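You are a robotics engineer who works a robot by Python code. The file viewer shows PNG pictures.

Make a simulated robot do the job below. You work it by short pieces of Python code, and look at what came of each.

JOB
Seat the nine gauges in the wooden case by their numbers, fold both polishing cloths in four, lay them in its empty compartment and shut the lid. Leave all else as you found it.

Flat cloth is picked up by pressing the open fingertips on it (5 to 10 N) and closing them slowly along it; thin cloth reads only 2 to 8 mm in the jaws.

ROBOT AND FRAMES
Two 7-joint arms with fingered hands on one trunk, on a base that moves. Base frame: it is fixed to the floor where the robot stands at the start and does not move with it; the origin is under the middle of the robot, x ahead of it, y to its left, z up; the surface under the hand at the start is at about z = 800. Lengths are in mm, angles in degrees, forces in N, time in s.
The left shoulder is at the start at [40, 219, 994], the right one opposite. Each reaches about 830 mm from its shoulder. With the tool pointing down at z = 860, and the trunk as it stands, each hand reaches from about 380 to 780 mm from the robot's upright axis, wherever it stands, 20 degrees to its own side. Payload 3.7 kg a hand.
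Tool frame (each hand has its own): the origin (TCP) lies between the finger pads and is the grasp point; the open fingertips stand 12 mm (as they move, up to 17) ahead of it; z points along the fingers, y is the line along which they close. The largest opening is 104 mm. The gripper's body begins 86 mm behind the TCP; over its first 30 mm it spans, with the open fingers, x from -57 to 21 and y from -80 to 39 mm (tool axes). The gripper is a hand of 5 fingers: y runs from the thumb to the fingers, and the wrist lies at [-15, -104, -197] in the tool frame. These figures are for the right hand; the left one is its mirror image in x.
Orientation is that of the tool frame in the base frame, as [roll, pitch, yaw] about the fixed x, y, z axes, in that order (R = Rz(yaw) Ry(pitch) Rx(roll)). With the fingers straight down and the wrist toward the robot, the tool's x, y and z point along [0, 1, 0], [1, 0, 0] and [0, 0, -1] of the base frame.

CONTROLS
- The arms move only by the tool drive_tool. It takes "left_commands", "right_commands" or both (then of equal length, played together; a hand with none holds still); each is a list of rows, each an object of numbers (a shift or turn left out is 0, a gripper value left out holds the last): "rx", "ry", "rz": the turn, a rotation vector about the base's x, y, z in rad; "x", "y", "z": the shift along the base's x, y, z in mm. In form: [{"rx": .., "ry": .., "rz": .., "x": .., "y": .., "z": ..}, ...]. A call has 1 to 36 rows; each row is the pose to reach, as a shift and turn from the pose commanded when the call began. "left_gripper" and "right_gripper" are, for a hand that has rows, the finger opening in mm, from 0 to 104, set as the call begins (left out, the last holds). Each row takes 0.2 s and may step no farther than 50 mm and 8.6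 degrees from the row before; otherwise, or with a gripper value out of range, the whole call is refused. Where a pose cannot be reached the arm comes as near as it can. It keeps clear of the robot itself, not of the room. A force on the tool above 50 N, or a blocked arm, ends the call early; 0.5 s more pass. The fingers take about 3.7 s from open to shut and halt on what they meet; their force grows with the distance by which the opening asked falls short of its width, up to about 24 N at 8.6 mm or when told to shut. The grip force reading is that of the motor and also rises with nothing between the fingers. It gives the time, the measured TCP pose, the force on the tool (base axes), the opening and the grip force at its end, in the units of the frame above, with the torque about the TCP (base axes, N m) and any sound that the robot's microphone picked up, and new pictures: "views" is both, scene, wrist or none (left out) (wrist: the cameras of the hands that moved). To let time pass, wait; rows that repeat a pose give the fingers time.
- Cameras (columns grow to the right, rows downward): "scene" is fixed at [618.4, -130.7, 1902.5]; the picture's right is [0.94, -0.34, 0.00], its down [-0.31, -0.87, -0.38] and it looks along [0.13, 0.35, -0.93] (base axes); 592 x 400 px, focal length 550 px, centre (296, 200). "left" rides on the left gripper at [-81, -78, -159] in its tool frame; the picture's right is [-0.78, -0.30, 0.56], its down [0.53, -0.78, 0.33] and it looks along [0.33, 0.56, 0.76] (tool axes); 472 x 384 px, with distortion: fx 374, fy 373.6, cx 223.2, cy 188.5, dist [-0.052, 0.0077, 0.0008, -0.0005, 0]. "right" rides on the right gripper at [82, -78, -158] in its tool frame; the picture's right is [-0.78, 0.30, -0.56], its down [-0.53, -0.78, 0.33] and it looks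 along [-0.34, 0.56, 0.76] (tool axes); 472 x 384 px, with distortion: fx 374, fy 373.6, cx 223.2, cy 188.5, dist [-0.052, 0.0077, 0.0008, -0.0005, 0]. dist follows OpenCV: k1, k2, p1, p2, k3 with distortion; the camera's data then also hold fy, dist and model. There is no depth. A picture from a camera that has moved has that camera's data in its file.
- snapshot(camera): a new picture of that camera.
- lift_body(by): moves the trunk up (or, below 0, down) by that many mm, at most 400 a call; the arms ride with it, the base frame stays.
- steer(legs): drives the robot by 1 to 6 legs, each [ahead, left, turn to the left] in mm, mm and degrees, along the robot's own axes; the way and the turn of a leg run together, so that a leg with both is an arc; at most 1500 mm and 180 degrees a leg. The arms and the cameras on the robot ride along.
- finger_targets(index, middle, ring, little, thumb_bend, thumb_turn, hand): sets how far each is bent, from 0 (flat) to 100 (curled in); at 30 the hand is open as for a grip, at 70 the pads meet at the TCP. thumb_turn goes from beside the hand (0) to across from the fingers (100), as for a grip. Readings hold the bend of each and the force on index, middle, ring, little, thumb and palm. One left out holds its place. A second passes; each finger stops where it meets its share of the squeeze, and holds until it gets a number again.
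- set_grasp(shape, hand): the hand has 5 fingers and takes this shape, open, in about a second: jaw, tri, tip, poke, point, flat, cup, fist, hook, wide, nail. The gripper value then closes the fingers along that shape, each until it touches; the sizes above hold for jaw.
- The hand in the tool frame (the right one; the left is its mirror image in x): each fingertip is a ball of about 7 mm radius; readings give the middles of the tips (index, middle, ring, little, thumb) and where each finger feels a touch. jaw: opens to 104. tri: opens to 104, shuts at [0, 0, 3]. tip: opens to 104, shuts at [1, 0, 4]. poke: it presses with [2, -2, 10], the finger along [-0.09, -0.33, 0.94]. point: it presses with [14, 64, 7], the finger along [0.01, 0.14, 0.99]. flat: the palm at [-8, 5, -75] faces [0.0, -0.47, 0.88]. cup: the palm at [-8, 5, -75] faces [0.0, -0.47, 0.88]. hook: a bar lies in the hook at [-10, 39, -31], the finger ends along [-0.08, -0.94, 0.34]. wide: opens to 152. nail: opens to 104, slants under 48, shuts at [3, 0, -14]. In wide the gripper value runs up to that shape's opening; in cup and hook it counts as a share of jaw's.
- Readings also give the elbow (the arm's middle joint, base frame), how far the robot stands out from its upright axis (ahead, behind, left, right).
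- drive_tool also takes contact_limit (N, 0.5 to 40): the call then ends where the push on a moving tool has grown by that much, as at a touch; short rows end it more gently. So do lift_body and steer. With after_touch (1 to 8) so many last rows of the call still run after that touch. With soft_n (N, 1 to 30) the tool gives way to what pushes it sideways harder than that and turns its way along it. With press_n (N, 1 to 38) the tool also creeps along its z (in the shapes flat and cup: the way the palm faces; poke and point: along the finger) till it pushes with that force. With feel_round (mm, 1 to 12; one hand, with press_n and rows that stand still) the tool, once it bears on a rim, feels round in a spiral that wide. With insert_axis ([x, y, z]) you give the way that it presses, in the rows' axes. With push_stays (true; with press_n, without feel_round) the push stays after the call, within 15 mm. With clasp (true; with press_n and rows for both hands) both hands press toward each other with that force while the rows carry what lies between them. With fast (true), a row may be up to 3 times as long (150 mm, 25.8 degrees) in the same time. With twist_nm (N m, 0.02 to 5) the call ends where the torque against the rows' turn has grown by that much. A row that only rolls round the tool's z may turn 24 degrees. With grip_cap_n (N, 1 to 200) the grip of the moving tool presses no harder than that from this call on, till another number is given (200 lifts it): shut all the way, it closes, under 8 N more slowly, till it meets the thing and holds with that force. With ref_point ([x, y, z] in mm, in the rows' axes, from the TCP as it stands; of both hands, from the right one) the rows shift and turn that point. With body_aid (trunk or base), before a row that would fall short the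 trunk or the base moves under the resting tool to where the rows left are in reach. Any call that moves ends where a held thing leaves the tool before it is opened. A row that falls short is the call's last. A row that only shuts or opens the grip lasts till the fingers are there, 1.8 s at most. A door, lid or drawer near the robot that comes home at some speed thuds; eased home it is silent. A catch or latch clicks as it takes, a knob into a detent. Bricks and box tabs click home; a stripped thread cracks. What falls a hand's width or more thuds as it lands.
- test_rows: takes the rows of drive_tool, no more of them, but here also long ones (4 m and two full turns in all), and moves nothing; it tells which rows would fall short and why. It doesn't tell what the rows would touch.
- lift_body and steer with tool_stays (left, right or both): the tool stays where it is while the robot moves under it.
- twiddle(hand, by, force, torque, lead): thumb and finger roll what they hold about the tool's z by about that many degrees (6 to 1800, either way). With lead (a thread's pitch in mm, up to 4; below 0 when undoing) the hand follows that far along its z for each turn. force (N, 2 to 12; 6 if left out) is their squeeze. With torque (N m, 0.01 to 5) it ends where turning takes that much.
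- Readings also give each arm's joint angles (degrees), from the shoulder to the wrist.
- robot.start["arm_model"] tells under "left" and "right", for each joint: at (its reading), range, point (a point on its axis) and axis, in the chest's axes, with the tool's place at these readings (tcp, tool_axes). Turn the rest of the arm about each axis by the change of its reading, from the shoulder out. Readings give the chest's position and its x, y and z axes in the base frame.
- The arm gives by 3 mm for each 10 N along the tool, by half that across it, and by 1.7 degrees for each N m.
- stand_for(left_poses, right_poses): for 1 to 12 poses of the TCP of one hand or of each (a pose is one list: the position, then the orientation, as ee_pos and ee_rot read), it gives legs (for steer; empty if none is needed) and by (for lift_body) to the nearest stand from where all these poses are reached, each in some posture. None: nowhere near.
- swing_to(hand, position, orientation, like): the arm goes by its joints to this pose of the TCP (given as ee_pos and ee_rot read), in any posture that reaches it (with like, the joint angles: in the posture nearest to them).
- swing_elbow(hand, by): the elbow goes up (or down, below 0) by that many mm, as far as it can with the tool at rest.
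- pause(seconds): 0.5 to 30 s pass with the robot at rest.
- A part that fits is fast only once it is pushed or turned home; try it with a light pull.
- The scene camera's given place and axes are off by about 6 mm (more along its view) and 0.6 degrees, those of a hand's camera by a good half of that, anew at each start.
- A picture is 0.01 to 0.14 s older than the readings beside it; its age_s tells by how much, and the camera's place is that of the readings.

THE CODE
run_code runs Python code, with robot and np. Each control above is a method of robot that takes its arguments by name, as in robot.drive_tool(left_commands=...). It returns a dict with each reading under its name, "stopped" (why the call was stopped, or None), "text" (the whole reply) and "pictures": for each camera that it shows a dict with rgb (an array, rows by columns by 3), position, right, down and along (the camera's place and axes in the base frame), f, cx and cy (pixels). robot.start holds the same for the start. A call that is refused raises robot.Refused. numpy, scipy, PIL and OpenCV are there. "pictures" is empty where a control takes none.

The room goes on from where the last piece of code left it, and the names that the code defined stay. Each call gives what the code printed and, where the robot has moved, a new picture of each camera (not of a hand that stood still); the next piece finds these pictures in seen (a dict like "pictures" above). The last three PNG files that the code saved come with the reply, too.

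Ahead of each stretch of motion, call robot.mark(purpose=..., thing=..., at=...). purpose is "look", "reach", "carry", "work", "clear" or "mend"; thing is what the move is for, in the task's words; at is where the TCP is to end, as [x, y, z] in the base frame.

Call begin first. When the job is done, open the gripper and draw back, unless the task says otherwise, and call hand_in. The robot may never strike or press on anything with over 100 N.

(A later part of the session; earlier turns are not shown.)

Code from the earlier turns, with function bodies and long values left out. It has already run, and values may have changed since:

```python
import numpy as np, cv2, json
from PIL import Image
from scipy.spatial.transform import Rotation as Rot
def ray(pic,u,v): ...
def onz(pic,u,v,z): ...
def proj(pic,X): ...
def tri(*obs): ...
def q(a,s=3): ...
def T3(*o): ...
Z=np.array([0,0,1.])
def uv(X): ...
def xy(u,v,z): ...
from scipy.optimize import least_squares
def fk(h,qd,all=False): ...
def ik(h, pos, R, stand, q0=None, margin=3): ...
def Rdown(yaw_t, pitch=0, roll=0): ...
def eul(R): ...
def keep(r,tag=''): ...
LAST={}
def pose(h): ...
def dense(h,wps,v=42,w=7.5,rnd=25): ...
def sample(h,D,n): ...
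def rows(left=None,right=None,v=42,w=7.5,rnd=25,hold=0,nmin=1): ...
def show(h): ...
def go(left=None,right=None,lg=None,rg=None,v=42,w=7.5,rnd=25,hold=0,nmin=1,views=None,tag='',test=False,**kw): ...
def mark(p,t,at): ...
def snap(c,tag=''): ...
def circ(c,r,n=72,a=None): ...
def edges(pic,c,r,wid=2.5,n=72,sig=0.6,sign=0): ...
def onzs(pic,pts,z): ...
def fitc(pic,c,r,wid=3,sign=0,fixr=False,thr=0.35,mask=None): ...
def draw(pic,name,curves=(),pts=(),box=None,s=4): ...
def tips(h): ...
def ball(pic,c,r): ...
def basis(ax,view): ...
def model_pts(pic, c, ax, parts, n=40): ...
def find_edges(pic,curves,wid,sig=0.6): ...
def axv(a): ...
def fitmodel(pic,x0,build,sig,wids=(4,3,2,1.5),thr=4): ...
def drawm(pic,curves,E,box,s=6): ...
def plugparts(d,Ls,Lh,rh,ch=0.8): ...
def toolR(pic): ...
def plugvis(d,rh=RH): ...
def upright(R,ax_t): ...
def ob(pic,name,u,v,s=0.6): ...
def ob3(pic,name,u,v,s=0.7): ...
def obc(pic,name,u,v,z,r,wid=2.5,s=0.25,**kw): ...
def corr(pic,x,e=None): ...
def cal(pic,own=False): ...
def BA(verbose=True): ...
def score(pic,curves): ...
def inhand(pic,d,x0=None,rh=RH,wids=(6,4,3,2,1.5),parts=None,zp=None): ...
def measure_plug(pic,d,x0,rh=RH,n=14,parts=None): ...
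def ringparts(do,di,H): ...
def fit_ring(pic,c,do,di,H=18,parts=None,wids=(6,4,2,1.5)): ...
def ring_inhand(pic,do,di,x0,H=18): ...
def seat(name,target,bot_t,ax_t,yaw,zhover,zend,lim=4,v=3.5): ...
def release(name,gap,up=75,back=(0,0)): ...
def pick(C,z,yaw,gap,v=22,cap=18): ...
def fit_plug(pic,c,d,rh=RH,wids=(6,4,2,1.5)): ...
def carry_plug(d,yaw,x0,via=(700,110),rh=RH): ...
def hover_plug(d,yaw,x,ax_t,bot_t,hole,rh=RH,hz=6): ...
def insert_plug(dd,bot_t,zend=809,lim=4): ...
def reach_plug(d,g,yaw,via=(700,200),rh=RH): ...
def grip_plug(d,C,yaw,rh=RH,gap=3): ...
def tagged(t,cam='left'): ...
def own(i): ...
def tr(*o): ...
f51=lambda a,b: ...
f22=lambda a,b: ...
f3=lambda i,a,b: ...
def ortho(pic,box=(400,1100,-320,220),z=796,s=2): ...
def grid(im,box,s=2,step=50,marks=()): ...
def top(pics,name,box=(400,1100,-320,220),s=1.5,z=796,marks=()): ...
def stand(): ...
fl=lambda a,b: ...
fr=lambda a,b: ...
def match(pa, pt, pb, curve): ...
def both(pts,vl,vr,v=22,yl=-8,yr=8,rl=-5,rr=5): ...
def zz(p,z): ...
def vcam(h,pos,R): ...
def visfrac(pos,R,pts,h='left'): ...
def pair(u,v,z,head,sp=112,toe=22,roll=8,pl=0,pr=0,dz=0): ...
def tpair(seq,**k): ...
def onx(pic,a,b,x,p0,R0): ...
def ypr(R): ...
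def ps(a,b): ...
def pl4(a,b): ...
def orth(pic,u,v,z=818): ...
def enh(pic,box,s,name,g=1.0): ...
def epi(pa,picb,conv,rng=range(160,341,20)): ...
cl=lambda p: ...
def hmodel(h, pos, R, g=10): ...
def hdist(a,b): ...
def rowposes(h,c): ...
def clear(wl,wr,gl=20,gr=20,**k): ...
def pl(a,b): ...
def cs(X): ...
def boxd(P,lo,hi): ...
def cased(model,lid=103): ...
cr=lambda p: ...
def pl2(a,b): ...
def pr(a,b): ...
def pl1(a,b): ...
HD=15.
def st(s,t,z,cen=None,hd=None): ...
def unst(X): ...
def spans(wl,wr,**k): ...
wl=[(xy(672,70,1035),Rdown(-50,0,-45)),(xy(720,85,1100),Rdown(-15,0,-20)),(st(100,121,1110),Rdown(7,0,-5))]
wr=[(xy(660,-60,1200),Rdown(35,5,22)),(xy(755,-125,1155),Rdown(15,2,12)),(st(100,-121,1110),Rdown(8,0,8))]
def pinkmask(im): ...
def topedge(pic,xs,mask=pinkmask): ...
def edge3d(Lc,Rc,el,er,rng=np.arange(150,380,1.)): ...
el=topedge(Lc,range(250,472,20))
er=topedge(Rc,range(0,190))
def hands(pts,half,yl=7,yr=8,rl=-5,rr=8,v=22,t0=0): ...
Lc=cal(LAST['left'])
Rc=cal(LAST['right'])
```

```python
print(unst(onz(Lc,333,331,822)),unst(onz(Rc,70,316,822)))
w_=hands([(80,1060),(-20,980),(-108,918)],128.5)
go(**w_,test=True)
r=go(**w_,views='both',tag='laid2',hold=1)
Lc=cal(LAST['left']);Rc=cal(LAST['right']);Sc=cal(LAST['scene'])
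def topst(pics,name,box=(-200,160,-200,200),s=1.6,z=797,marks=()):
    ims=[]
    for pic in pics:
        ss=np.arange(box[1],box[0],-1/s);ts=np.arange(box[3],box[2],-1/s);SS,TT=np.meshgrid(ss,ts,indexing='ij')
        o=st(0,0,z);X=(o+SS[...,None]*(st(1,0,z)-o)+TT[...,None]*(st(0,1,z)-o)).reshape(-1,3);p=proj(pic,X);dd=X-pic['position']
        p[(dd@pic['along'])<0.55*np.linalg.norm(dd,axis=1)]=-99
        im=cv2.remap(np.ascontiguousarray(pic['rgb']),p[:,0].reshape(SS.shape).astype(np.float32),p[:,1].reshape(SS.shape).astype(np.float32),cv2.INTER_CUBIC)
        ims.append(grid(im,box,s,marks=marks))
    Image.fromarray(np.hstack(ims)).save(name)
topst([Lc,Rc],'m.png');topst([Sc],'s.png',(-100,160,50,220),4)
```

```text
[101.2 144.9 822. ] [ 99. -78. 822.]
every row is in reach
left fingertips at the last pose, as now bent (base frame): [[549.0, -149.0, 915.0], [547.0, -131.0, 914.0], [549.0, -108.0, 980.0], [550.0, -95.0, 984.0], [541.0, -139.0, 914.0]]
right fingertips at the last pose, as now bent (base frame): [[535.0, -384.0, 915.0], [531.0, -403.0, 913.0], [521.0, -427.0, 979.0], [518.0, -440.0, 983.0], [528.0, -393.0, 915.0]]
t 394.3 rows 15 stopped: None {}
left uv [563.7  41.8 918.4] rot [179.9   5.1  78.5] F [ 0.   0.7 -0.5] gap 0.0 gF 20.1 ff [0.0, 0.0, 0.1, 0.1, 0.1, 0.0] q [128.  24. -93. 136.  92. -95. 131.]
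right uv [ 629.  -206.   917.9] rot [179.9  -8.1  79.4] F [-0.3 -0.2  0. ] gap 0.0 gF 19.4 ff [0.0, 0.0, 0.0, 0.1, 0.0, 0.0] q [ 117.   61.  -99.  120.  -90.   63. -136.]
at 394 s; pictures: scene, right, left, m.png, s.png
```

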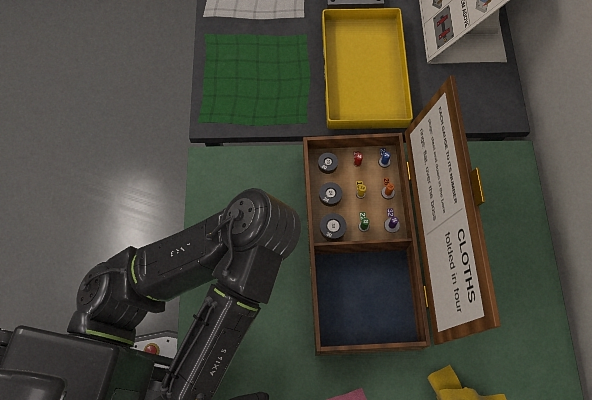

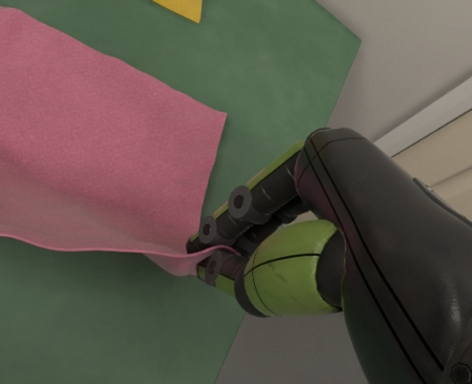

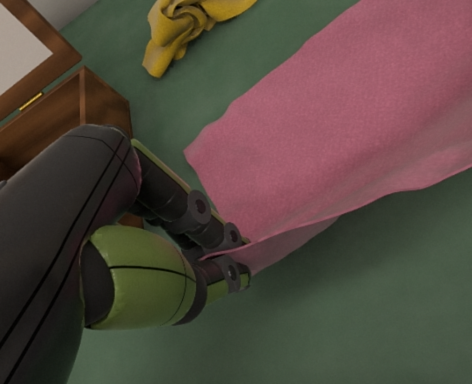

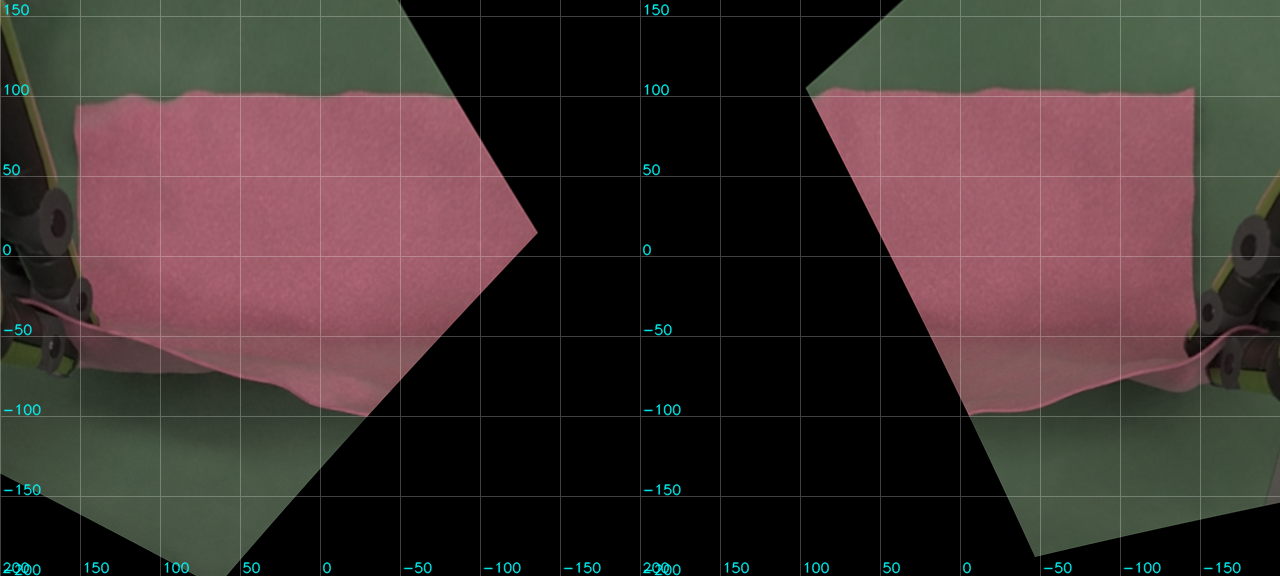

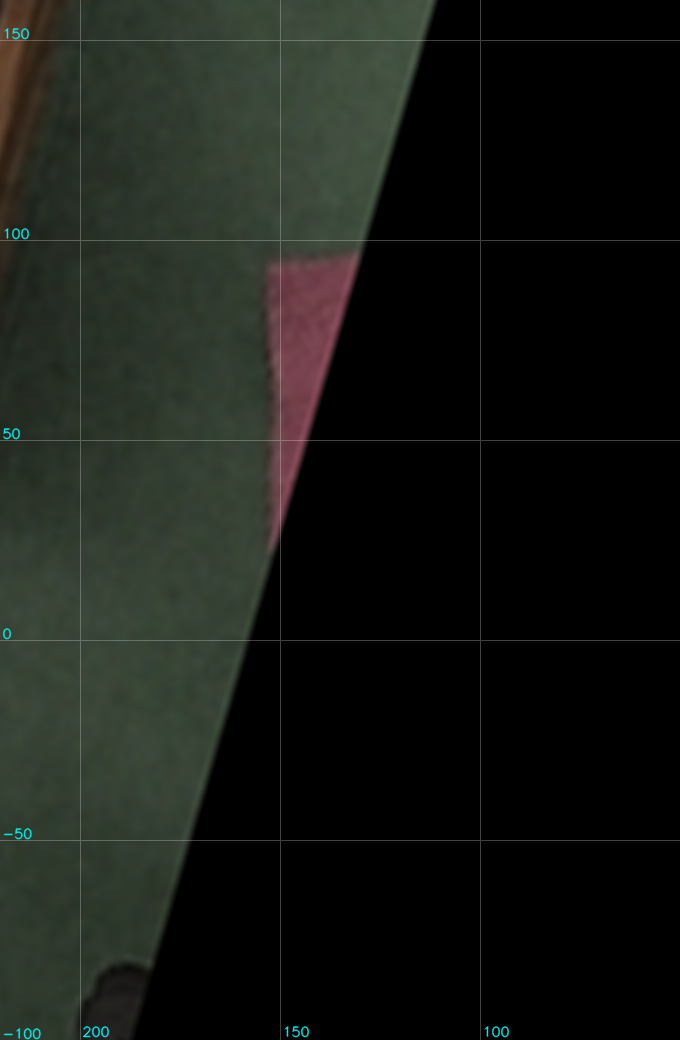

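```python
wl=[(st(-5,130,908),Rdown(9,-3,-5),22),(st(60,130.5,860),Rdown(11,-7,-4),18),(st(80,131,820),Rdown(12,-10,-3),12)]
wr=[(st(-2,-127,908),Rdown(8,-3,8),22),(st(65,-126.5,860),Rdown(9,-7,7),18),(st(85,-126.5,820),Rdown(10,-10,6),12)]
go(left=wl,right=wr,test=True);spans(wl,wr)
mark('work','pink polishing cloth',st(80,131,820))
r=go(left=wl,right=wr,views='both',tag='fold1b',hold=1)
Lc=cal(LAST['left']);Rc=cal(LAST['right']);Sc=cal(LAST['scene'])
topst([Lc,Rc],'m.png',(-100,160,-200,200),1.7,z=799)
```

```text
every row is in reach
left fingertips at the last pose, as now bent (base frame): [[735.0, -157.0, 815.0], [732.0, -140.0, 816.0], [744.0, -121.0, 883.0], [744.0, -108.0, 887.0], [727.0, -150.0, 817.0]]
right fingertips at the last pose, as now bent (base frame): [[727.0, -395.0, 817.0], [723.0, -414.0, 815.0], [726.0, -438.0, 882.0], [724.0, -450.0, 887.0], [720.0, -404.0, 818.0]]
span [256, 256, 257, 257, 257, 257, 257, 257, 257, 257, 257, 257, 257, 257, 258]
lid (100, 11)
t 398.4 rows 16 stopped: None {}
left uv [743.2  92.8 819.6] rot [-170.2    3.    84.3] F [-0.2  0.6  0. ] gap 0.0 gF 19.4 ff [0.0, 0.0, 0.1, 0.0, 0.0, 0.1] q [ 110.   38. -108.  110.   75.  -81.  100.]
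right uv [ 815.  -155.4  819.8] rot [-170.4   -5.8   80.8] F [-0.3 -0.1  0.2] gap 0.0 gF 19.9 ff [0.1, 0.1, 0.0, 0.1, 0.1, 0.0] q [ 100.   24. -101.   68.  -85.   59. -156.]
at 398 s; pictures: scene, right, left, m.png
```

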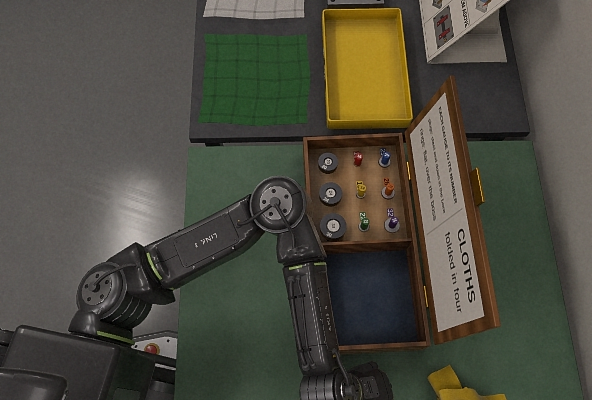

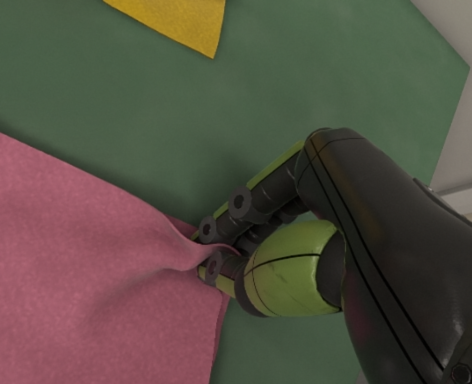

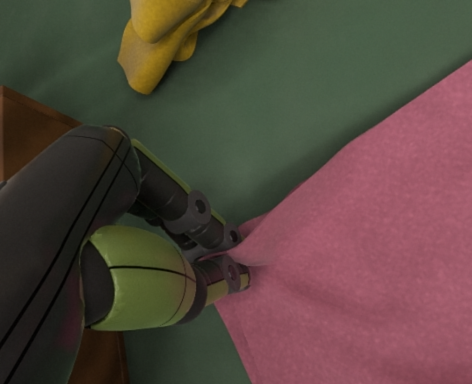

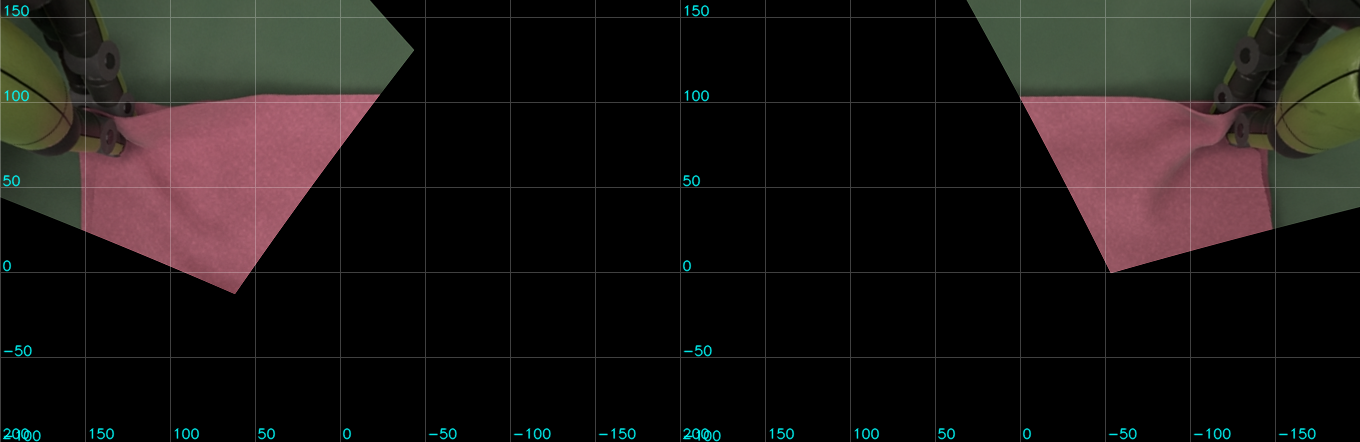

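```python
def pairst(s,t,z,sp=110,toe=20,roll=9,pl=0,pr=0,dh=0):
    w=uv(st(s,t,z));return pair(w[0],w[1],z,HD-90+dh,sp,toe,roll,pl,pr)
pl_,pr_=pose('left'),pose('right')
a,b=pairst(27.5,3,880,pl=1.5,pr=1.5)
wl=[(pl_[0]+Z*35+(st(4,0,0)-st(0,0,0)),pl_[1],14),(st(75,90,915),Rdown(-35,0,-6),32),(a[0],a[1],26)]
wr=[(pr_[0]+Z*35+(st(4,0,0)-st(0,0,0)),pr_[1],14),(st(10,-110,915),Rdown(-15,0,8),32),(b[0],b[1],26)]
clear(wl,wr,36,36);go(left=wl,right=wr,test=True);spans(wl,wr)
print(hdist(hmodel('left',*a,36),hmodel('right',*b,36)))
```

```text
hand gap min (np.float64(11.8), 29, 29) rows 18
every row is in reach
left fingertips at the last pose, as now bent (base frame): [[719.0, -276.0, 877.0], [736.0, -278.0, 876.0], [763.0, -285.0, 940.0], [775.0, -289.0, 943.0], [729.0, -270.0, 876.0]]
right fingertips at the last pose, as now bent (base frame): [[631.0, -268.0, 878.0], [612.0, -273.0, 875.0], [584.0, -274.0, 940.0], [572.0, -277.0, 944.0], [619.0, -265.0, 877.0]]
span [258, 258, 257, 250, 241, 232, 224, 217, 211, 196, 176, 157, 139, 125, 114, 108, 108, 110]
lid (89, 28)
(np.float64(20.9), 29, 29)
at 398 s; pictures: scene
```

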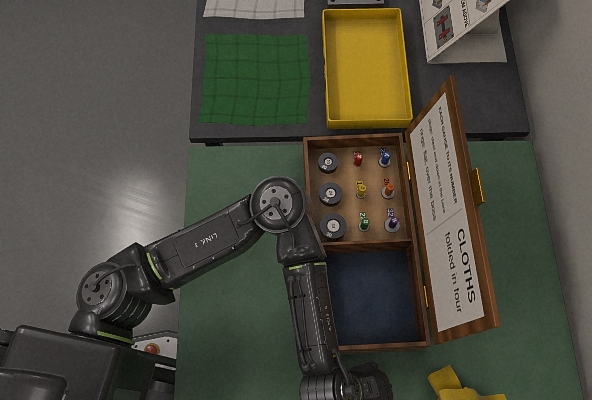

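```python
a,b=pairst(27.5,3,890,sp=132,pl=1.5,pr=1.5)
wl[-1]=(a[0],a[1],26);wr[-1]=(b[0],b[1],26)
clear(wl,wr,36,36)
mark('clear','pink polishing cloth',wl[0][0])
r=go(left=[pl_],right=[pr_],lg=24,rg=24,hold=2)
mark('reach','pink polishing cloth',st(82,3,812))
r=go(left=wl,right=wr,lg=38,rg=38,views='both',tag='half2')
Lc=cal(LAST['left']);Rc=cal(LAST['right']);Sc=cal(LAST['scene'])
topst([Lc,Rc],'m.png',(-100,160,-200,200),1.7,z=799);topst([Sc],'s.png',(-100,160,50,220),3,z=799)
print([unst(t) for t in np.array(tips('left'))[[0,1,4]]],[unst(t) for t in np.array(tips('right'))[[0,1,4]]])
```

```text
hand gap min (np.float64(26.0), 29, 29) rows 18
t 399.8 rows 3 stopped: None {}
left uv [743.3  92.8 819.6] rot [-170.1    3.    84.3] F [-0.2  0.6 -0.1] gap 26.4 gF 0.1 ff [0.1, 0.0, 0.0, 0.0, 0.0, 0.0] q [ 110.   38. -107.  110.   75.  -81.  100.]
right uv [ 815.  -155.2  819.8] rot [-170.3   -5.8   80.8] F [-0.3  0.  -0.1] gap 24.1 gF 0.0 ff [0.0, 0.0, 0.0, 0.0, 0.0, 0.0] q [ 100.   23. -101.   68.  -85.   59. -156.]
t 403.9 rows 18 stopped: None {}
left uv [789.1 -28.4 889.6] rot [178.6   9.  -24.1] F [ 0.1  0.4 -0.2] gap 38.9 gF 0.0 ff [0.0, 0.1, 0.0, 0.0, 0.0, 0.0] q [ 95.  20. -81.  56. 121. -79. -43.]
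right uv [661.5 -61.7 890.5] rot [178.8  -9.1  16.5] F [-0.2 -0.2  0.2] gap 37.0 gF 0.1 ff [0.0, 0.1, 0.0, 0.0, 0.0, 0.0] q [ 122.   12. -106.  110.  -95.   94.  -42.]
[array([ 75.1, -18.6, 888.2]), array([ 91.4, -25.1, 884.8]), array([102. ,  27.9, 885.7])] [array([-21. , -18. , 888.1]), array([-38.4, -24.5, 885.5]), array([-47.8,  28.7, 887.4])]
at 404 s; pictures: scene, right, left, m.png, s.png
```

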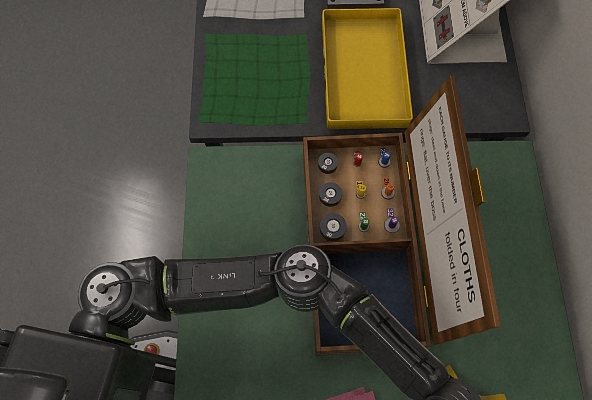

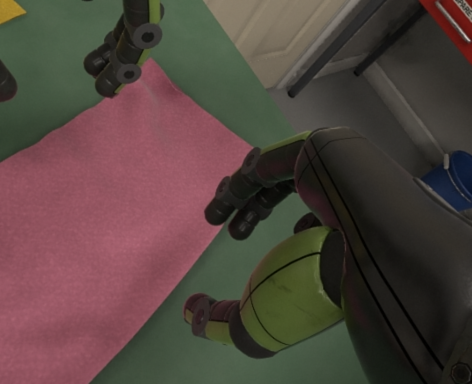

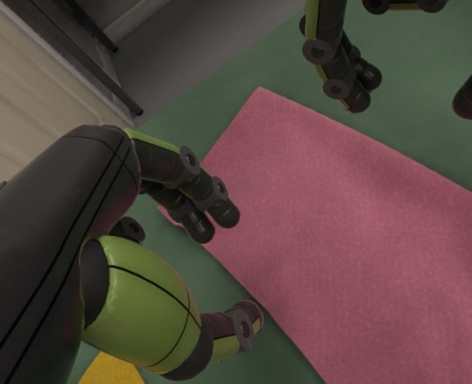

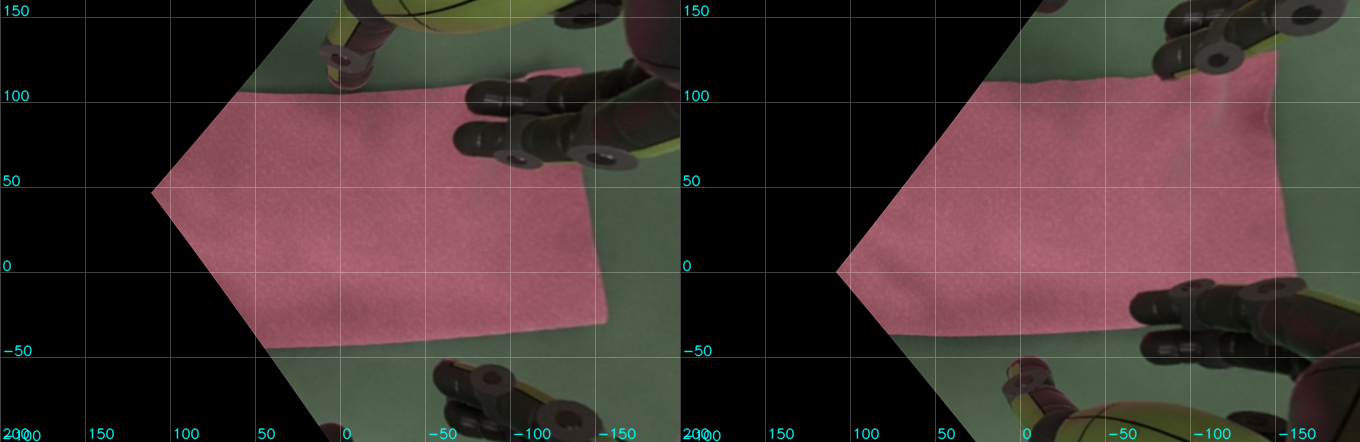

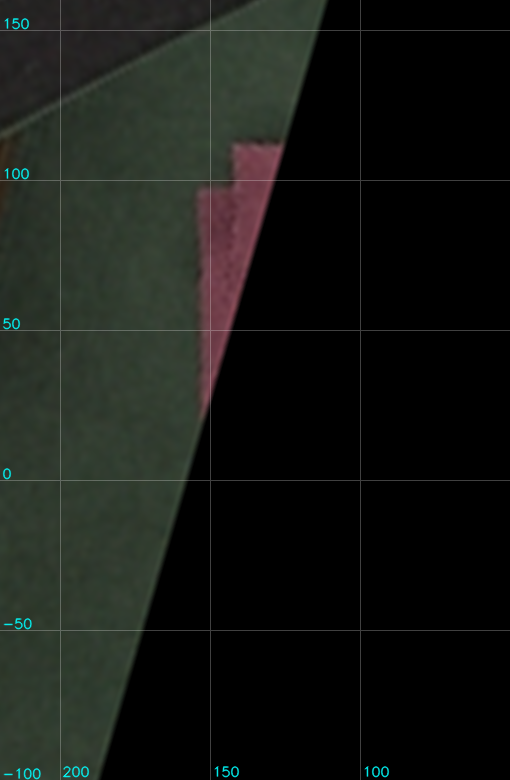

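```python
tl=np.array(tips('left'))[[0,1,4]];tr=np.array(tips('right'))[[0,1,4]]
a_=draw(Lc,None,pts=[proj(Lc,t)[0] for t in np.r_[tl,tr]],box=(150,20,472,340),s=2.2)
b_=draw(Rc,None,pts=[proj(Rc,t)[0] for t in np.r_[tl,tr]],box=(0,20,322,340),s=2.2)
Image.fromarray(np.hstack([a_,b_])).save('m.png')
print(unst(Lc['position']),unst(Rc['position']))
```

```text
[  65.5   96.3 1054.7] [ -10.8  101.1 1060.5]
at 404 s; pictures: m.png
```

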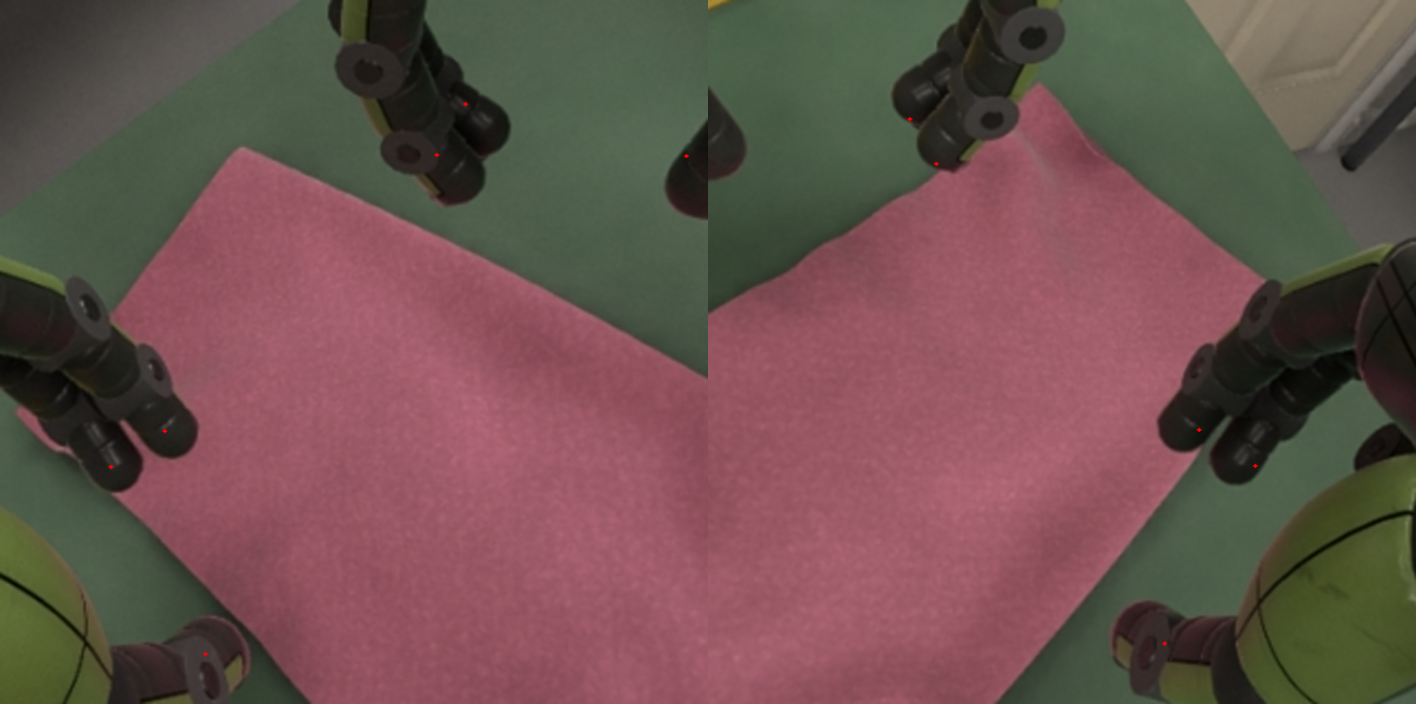

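```python
def rotcam(c,rv,d=np.zeros(3)):
    c=dict(c);M=Rot.from_rotvec(rv[0]*c['right']+rv[1]*c['down']).as_matrix()
    for k in('right','down','along'):c[k]=M@c[k]
    c['position']=c['position']+d;return c
fl=lambda a,b:np.array([150+q(a,2.2),20+q(b,2.2)]);fr=lambda a,b:np.array([q(a-708,2.2),20+q(b,2.2)])
obsL={'own':[fl(171,430),fl(116,464)],'oth':[fl(459,178),fl(484,127)]}
obsR={'own':[fr(1186,424),fr(1237,457)],'oth':[fr(944,144),fr(918,96)]}
def res(x):
    d=x[:3];cl_=rotcam(Lc,x[3:5]);cr_=rotcam(Rc,x[5:7],d)
    return np.r_[(proj(cl_,tl[:2])-obsL['own']).ravel(),(proj(cl_,tr[:2]+d)-obsL['oth']).ravel(),(proj(cr_,tr[:2]+d)-obsR['own']).ravel(),(proj(cr_,tl[:2])-obsR['oth']).ravel(),0.1*d]
r_=least_squares(res,np.zeros(7));print(r_.fun.round(1));dR=r_.x[:3]
print('right true - told (s,t,z):',unst(st(0,0,0)+dR),np.degrees(r_.x[3:]))
RCROT=r_.x[5:7]
Rc2=rotcam(Rc,RCROT,dR)
topst([Lc,Rc2],'m.png',(-100,160,-200,200),1.7,z=801)
```

```text
[-0.3 -0.4  0.3  0.4 -0.8  0.2  0.8 -0.2 -1.1 -0.6  1.2  0.6  0.3 -0.7 -0.4  0.7  0.3  0.5 -0.4]
right true - told (s,t,z): [ 2.3  5.6 -4.1] [-0.1 -0.4 -0.5  1.1]
at 404 s; pictures: m.png
```

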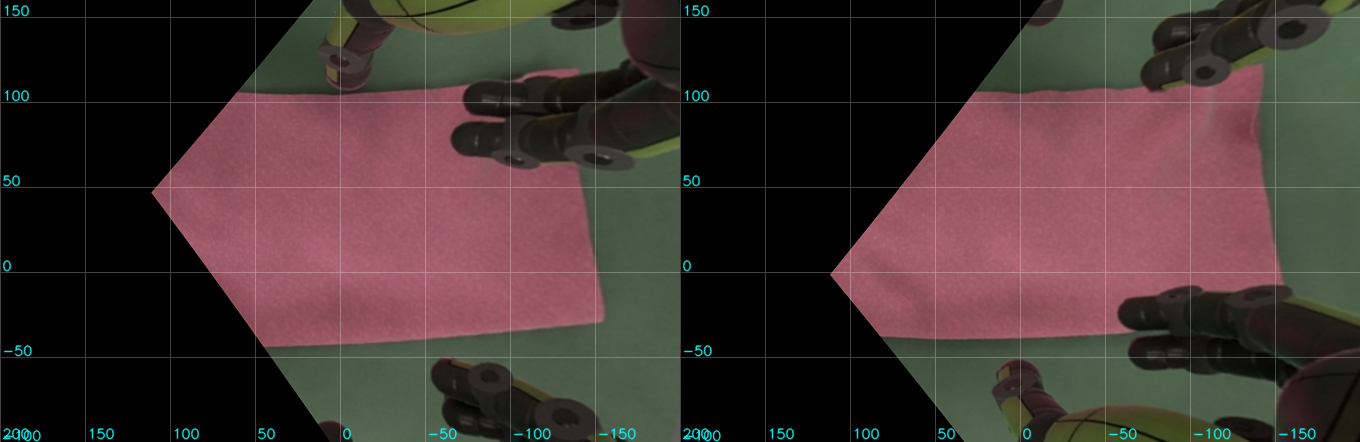

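```python
TOE,ROLL=21,11
RL=Rdown(HD-90-TOE,2.5,-ROLL);RR=Rdown(HD-90+TOE,3.5,ROLL)
aL=st(80,3,817);aR=st(-23,0,817)-dR
print(hdist(hmodel('left',aL,RL,38),hmodel('right',aR+dR,RR,38)),cased(hmodel('left',aL,RL,38))['table'])
r=go(left=[(aL+Z*25,RL,20),(aL,RL,12)],right=[(aR+Z*25,RR,20),(aR,RR,12)],views='wrist',tag='mid2pre',contact_limit=3)
Lc=cal(LAST['left']);Rc2=rotcam(cal(LAST['right']),RCROT,dR)
print([unst(t) for t in np.array(tips('left'))[[0,1,4]]],[unst(t+dR) for t in np.array(tips('right'))[[0,1,4]]])
Image.fromarray(np.hstack([cv2.resize(c['rgb'],None,fx=1.5,fy=1.5,interpolation=cv2.INTER_CUBIC) for c in(Lc,Rc2)])).save('m.png')
```

```text
(np.float64(32.7), 29, 29) (10,)
t 407.3 rows 6 stopped: None {}
left uv [776.8 -31.6 817.2] rot [177.2  10.8 -24.8] F [-0.3  0.6 -0.4] gap 38.9 gF 0.0 ff [0.0, 0.0, 0.0, 0.0, 0.0, 0.0] q [ 87.  22. -83.  61. 120. -73. -45.]
right uv [677.1 -67.2 821. ] rot [176.4 -11.   18. ] F [-0.1 -0.3  0.3] gap 37.0 gF 0.1 ff [0.0, 0.1, 0.1, 0.0, 0.0, 0.1] q [ 116.   10. -114.  112. -106.   89.  -34.]
[array([ 62.1, -18.3, 816.7]), array([ 78.3, -25. , 812.8]), array([ 89.3,  27.9, 812.6])] [array([ -4.5, -21.5, 815.9]), array([-21.6, -28.3, 812.6]), array([-32.1,  24.7, 812.7])]
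at 407 s; pictures: scene, right, left, m.png
```

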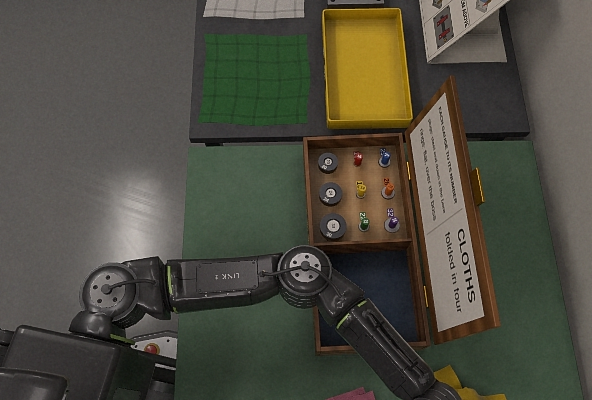

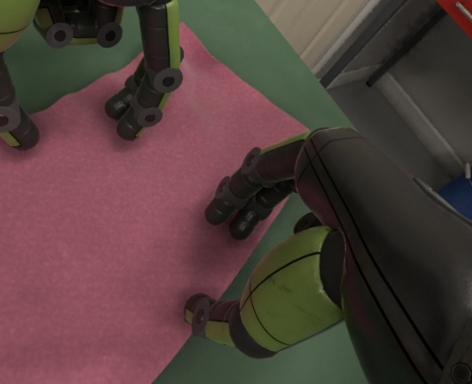

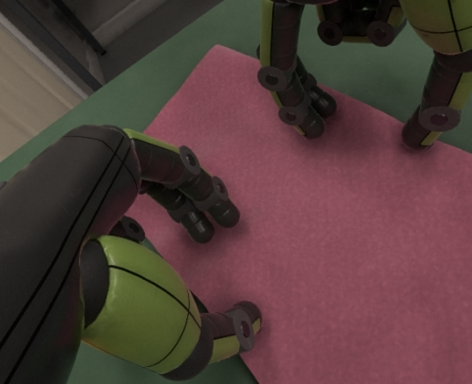

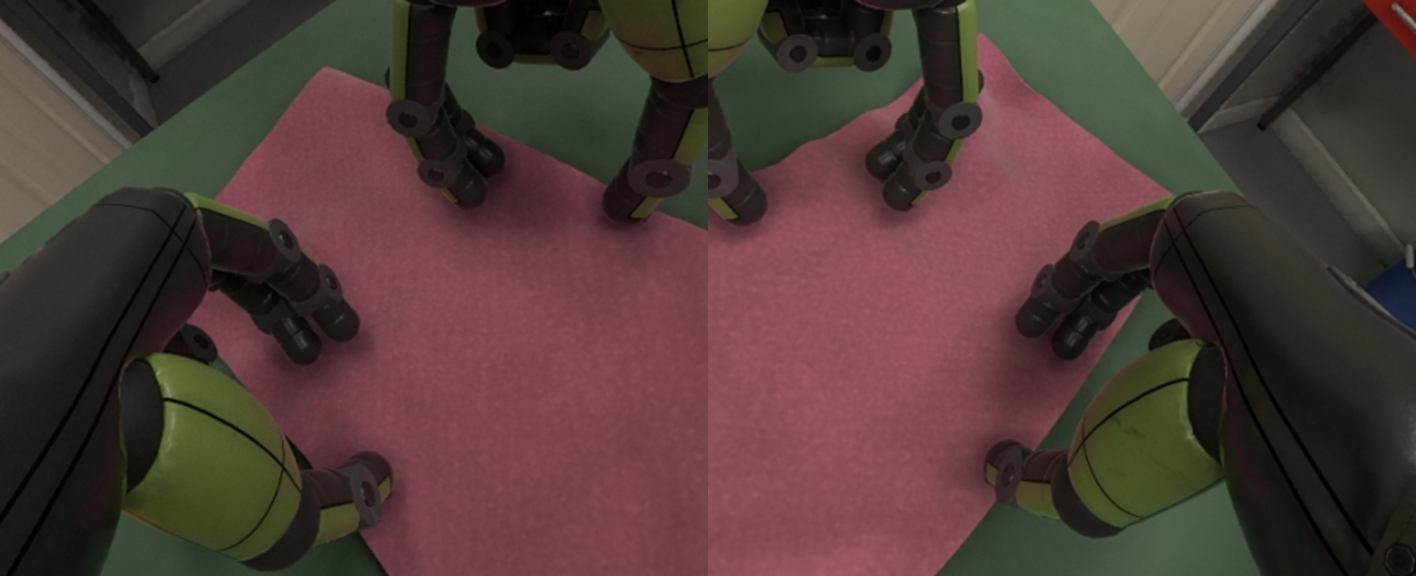

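```python
mark('work','pink polishing cloth',st(80,3,810))
r=go(left=[pose('left')],right=[pose('right')],press_n=5,hold=5)
r=go(left=[pose('left')],right=[pose('right')],lg=0,rg=0,press_n=5,hold=6,grip_cap_n=20,views='wrist',tag='mid2pinch')
print([unst(t) for t in np.array(tips('left'))[[0,1,4]]],[unst(t+dR) for t in np.array(tips('right'))[[0,1,4]]])
Image.fromarray(np.hstack([cv2.resize(LAST[c]['rgb'],None,fx=1.5,fy=1.5,interpolation=cv2.INTER_CUBIC) for c in('left','right')])).save('m.png')
```

```text
t 409.0 rows 6 stopped: None {}
left uv [775.5 -31.2 811.4] rot [177.3  10.6 -24.7] F [0.3 0.4 5.2] gap 38.0 gF 0.2 ff [0.0, 0.0, 0.0, 0.0, 0.1, 0.0] q [ 87.  22. -83.  61. 120. -72. -45.]
right uv [678.4 -66.8 817. ] rot [176.6 -11.1  17.9] F [-0.7 -0.2  4.6] gap 38.9 gF 0.1 ff [0.0, 0.1, 0.0, 0.0, 0.3, 0.1] q [ 115.   10. -114.  112. -107.   89.  -34.]
t 412.5 rows 7 stopped: None {}
left uv [773.1 -32.7 811.7] rot [176.9  10.9 -25. ] F [-4.1  1.7  5.4] gap 0.0 gF 19.2 ff [0.1, 0.0, 0.0, 0.0, 0.1, 0.1] q [ 86.  22. -82.  61. 120. -72. -45.]
right uv [679.8 -66.3 816.8] rot [176.3 -11.3  17.8] F [ 2.4 -1.   6.1] gap 0.0 gF 20.6 ff [0.1, 0.1, 0.0, 0.0, 0.0, 0.0] q [ 115.   10. -114.  111. -107.   89.  -34.]
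[array([ 66.4,   3.1, 809.4]), array([ 83.8,  -4.4, 806. ]), array([ 79.6,  11.7, 806.7])] [array([ -7. ,   2.4, 812. ]), array([-23.2,  -6. , 809.4]), array([-19.8,  10.7, 808.3])]
at 413 s; pictures: scene, right, left, m.png
```

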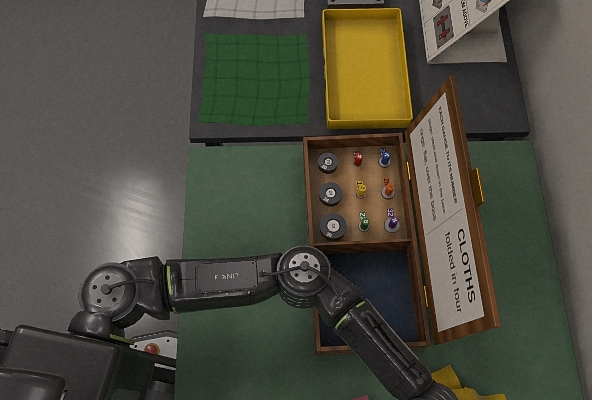

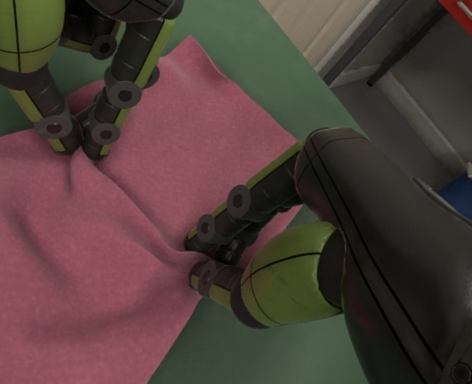

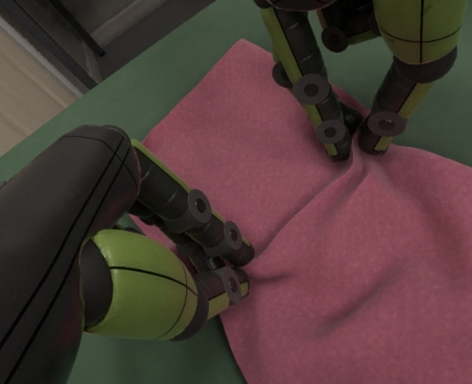

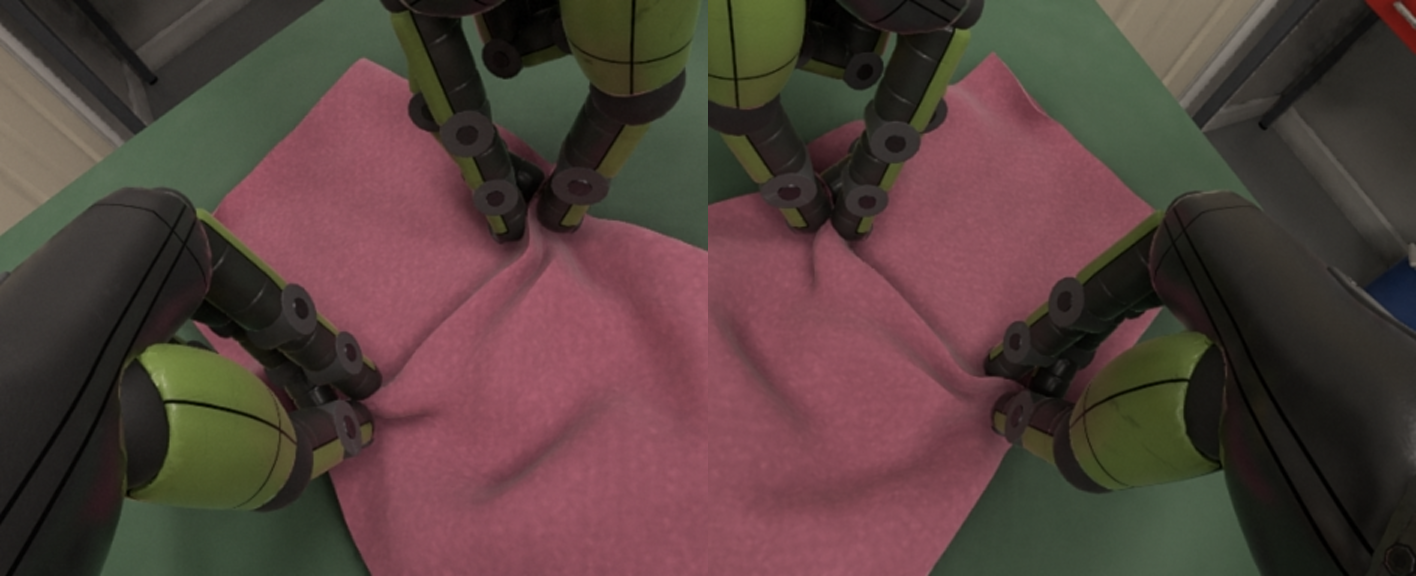

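```python
pL,RL_=pose('left');pR,RR_=pose('right')
es=st(1,0,0)-st(0,0,0);et=st(0,1,0)-st(0,0,0)
r=go(left=[(pL+Z*20-es*1,RL,8),(pL+Z*80-es*1,RL,18)],right=[(pR+Z*19+es*1,RR,8),(pR+Z*79+es*1,RR,18)],views='both',tag='mid2lift')
Image.fromarray(np.hstack([cv2.resize(LAST[c]['rgb'],None,fx=1.5,fy=1.5,interpolation=cv2.INTER_CUBIC) for c in('left','right')])).save('m.png')
```

```text
t 414.4 rows 7 stopped: None {}
left uv [773.3 -31.8 888.3] rot [177.8  11.2 -24.8] F [-1.2  1.  -0.4] gap 0.0 gF 19.6 ff [0.0, 0.0, 0.1, 0.0, 0.0, 0.1] q [ 94.  20. -81.  59. 122. -79. -41.]
right uv [679.9 -66.7 892.9] rot [176.4 -10.6  18.7] F [ 1.3 -0.1 -0.2] gap 0.0 gF 20.1 ff [0.0, 0.0, 0.0, 0.1, 0.0, 0.0] q [ 122.   12. -107.  109.  -99.   92.  -43.]
at 414 s; pictures: scene, right, left, m.png
```

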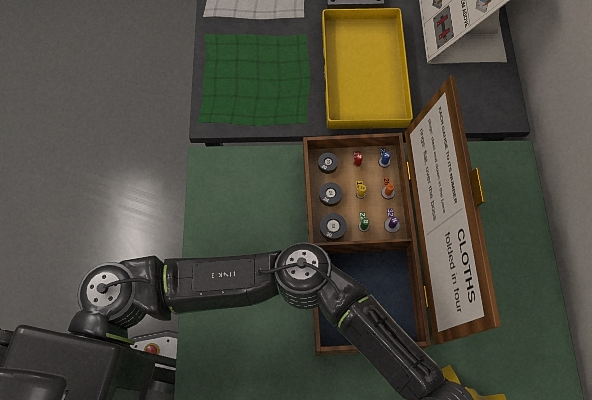

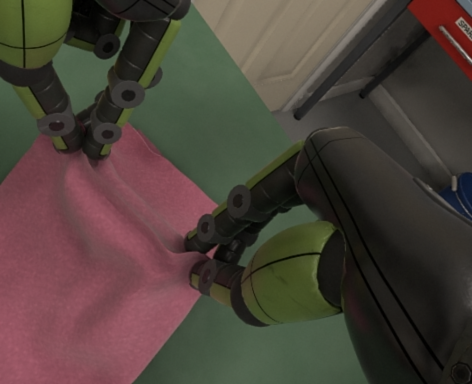

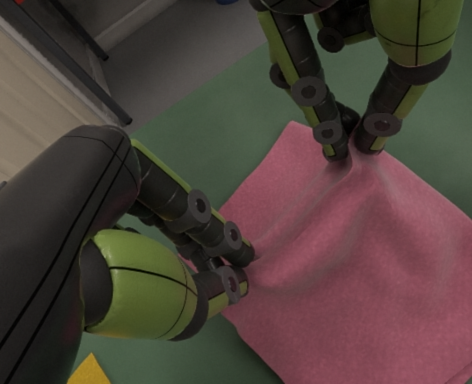

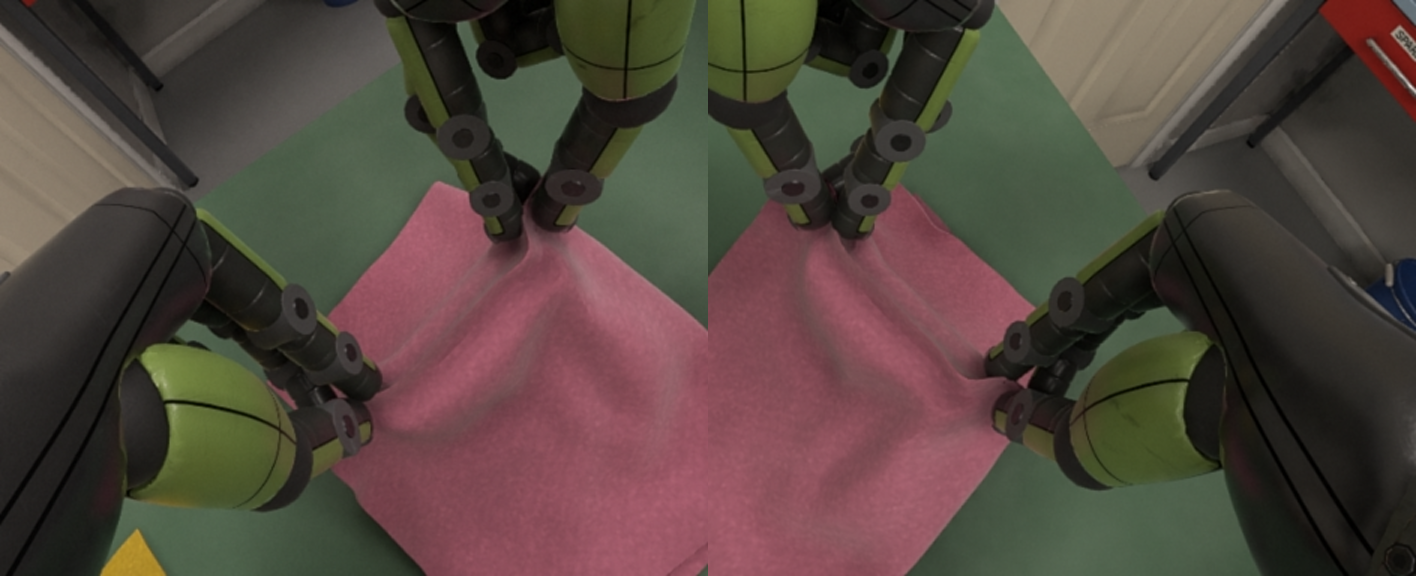

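```python
def pair2(u,v,z,head,sp=95,pl=2.5,pr=3.5,k=0.,roll=ROLL,toe=TOE):
    a,b=pair(u,v,z,head,sp,toe,roll,pl,pr);return a,(b[0]-k*dR,b[1])
def gopair(seq,v=22,w=5,test=False,**kw):
    # seq of pair poses, interpolated synchronously
    from scipy.spatial.transform import Slerp
    seq=[(pose('left'),pose('right'))]+list(seq);T=[0.]
    for A,B in zip(seq[:-1],seq[1:]):
        T.append(T[-1]+max(max(np.linalg.norm(B[i][0]-A[i][0])/v,np.degrees(Rot.from_matrix(B[i][1]@A[i][1].T).magnitude())/w) for i in (0,1)))
    T=np.array(T);n=max(1,int(np.ceil(T[-1])));n+=2*(n>=3)
    x=np.arange(1,n+1)/n;e=min(0.5,2/n) if n>=3 else 1e-6
    f=np.where(x<e,x*x/(2*e),np.where(x>1-e,1-e-(1-x)**2/(2*e),x-e/2))/(1-e);ts=np.clip(f,0,1)*T[-1]
    c={}
    for i,h in enumerate(('left','right')):
        Pp=np.array([s[i][0] for s in seq]);sl=Slerp(T,Rot.from_matrix([s[i][1] for s in seq]))
        P_=np.stack([np.interp(ts,T,Pp[:,k]) for k in range(3)],1);P_=np.vstack([Pp[0],P_])
        P_[1:-1]=0.5*P_[1:-1]+0.25*(P_[:-2]+P_[2:]);P_=P_[1:]
        rv=(sl(ts)*Rot.from_matrix(seq[0][i][1]).inv()).as_rotvec();d=P_-Pp[0]
        c[h+'_commands']=[dict(zip(('x','y','z','rx','ry','rz'),map(float,np.r_[a,b]))) for a,b in zip(d,rv)]
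    A=rowposes('left',c);B=rowposes('right',c)
    if test:
        print('rows',n,'span',[round(np.linalg.norm(a[0]-b[0])) for a,b in zip(A,B)]);print('hand gap',min(hdist(hmodel('left',*a,4),hmodel('right',*b,4)) for a,b in zip(A,B)))
        for h,W in(('left',A),('right',B)):
            D=[cased(hmodel(h,*a,4)) for a in W];print(h,{k:min(d[k] for d in D) for k in D[0]})
        print('\n'.join(l for l in robot.test_rows(**c)['text'].split('\n') if 'fingertips at' not in l));return
    tag=kw.pop('tag','');hold=kw.pop('hold',0)
    for k in c:c[k]+=[c[k][-1]]*hold
    r=keep(robot.drive_tool(**c,**kw),tag);print('t',r['time'],'rows',n,'stopped:',r['stopped']);show('left');show('right');return r
seq=[pair2(724,-47,950,-75,96,k=1),pair2(715,-40,1000,-70,95,k=1)]
gopair(seq,test=True)
mark('work','pink polishing cloth',seq[-1][0][0])
r=gopair(seq,v=20,views='both',tag='hang4b',hold=1)
Image.fromarray(np.hstack([cv2.resize(LAST[c]['rgb'],None,fx=1.5,fy=1.5,interpolation=cv2.INTER_CUBIC) for c in('left','right')])).save('m.png')
```

```text
rows 8 span [100, 99, 99, 99, 98, 98, 98, 98]
hand gap (np.float64(27.6), 29, 29)
left {'back': (185, 28), 'front': (204, 21), 'right': (173, 21), 'div': (327, 28), 'gauges': (331, 28), 'lid': (90, 28), 'table': (88,)}
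right {'back': (296, 29), 'front': (215, 21), 'right': (215, 21), 'div': (376, 29), 'gauges': (381, 29), 'lid': (269, 29), 'table': (93,)}
every row is in reach
t 416.5 rows 8 stopped: None
left uv [ 760.5  -24.3 1000.3] rot [177.2  10.9 -20. ] F [-0.7  0.8 -0.7] gap 0.0 gF 20.4 ff [0.0, 0.0, 0.0, 0.0, 0.1, 0.1] q [105.  21. -78.  58. 125. -84. -31.]
right uv [ 669.6  -61.9 1003.8] rot [176.6 -10.7  23. ] F [ 0.5 -0.3 -0.2] gap 0.0 gF 20.2 ff [0.0, 0.0, 0.0, 0.0, 0.0, 0.0] q [131.  15. -98. 103. -90.  97. -58.]
at 417 s; pictures: scene, right, left, m.png
```

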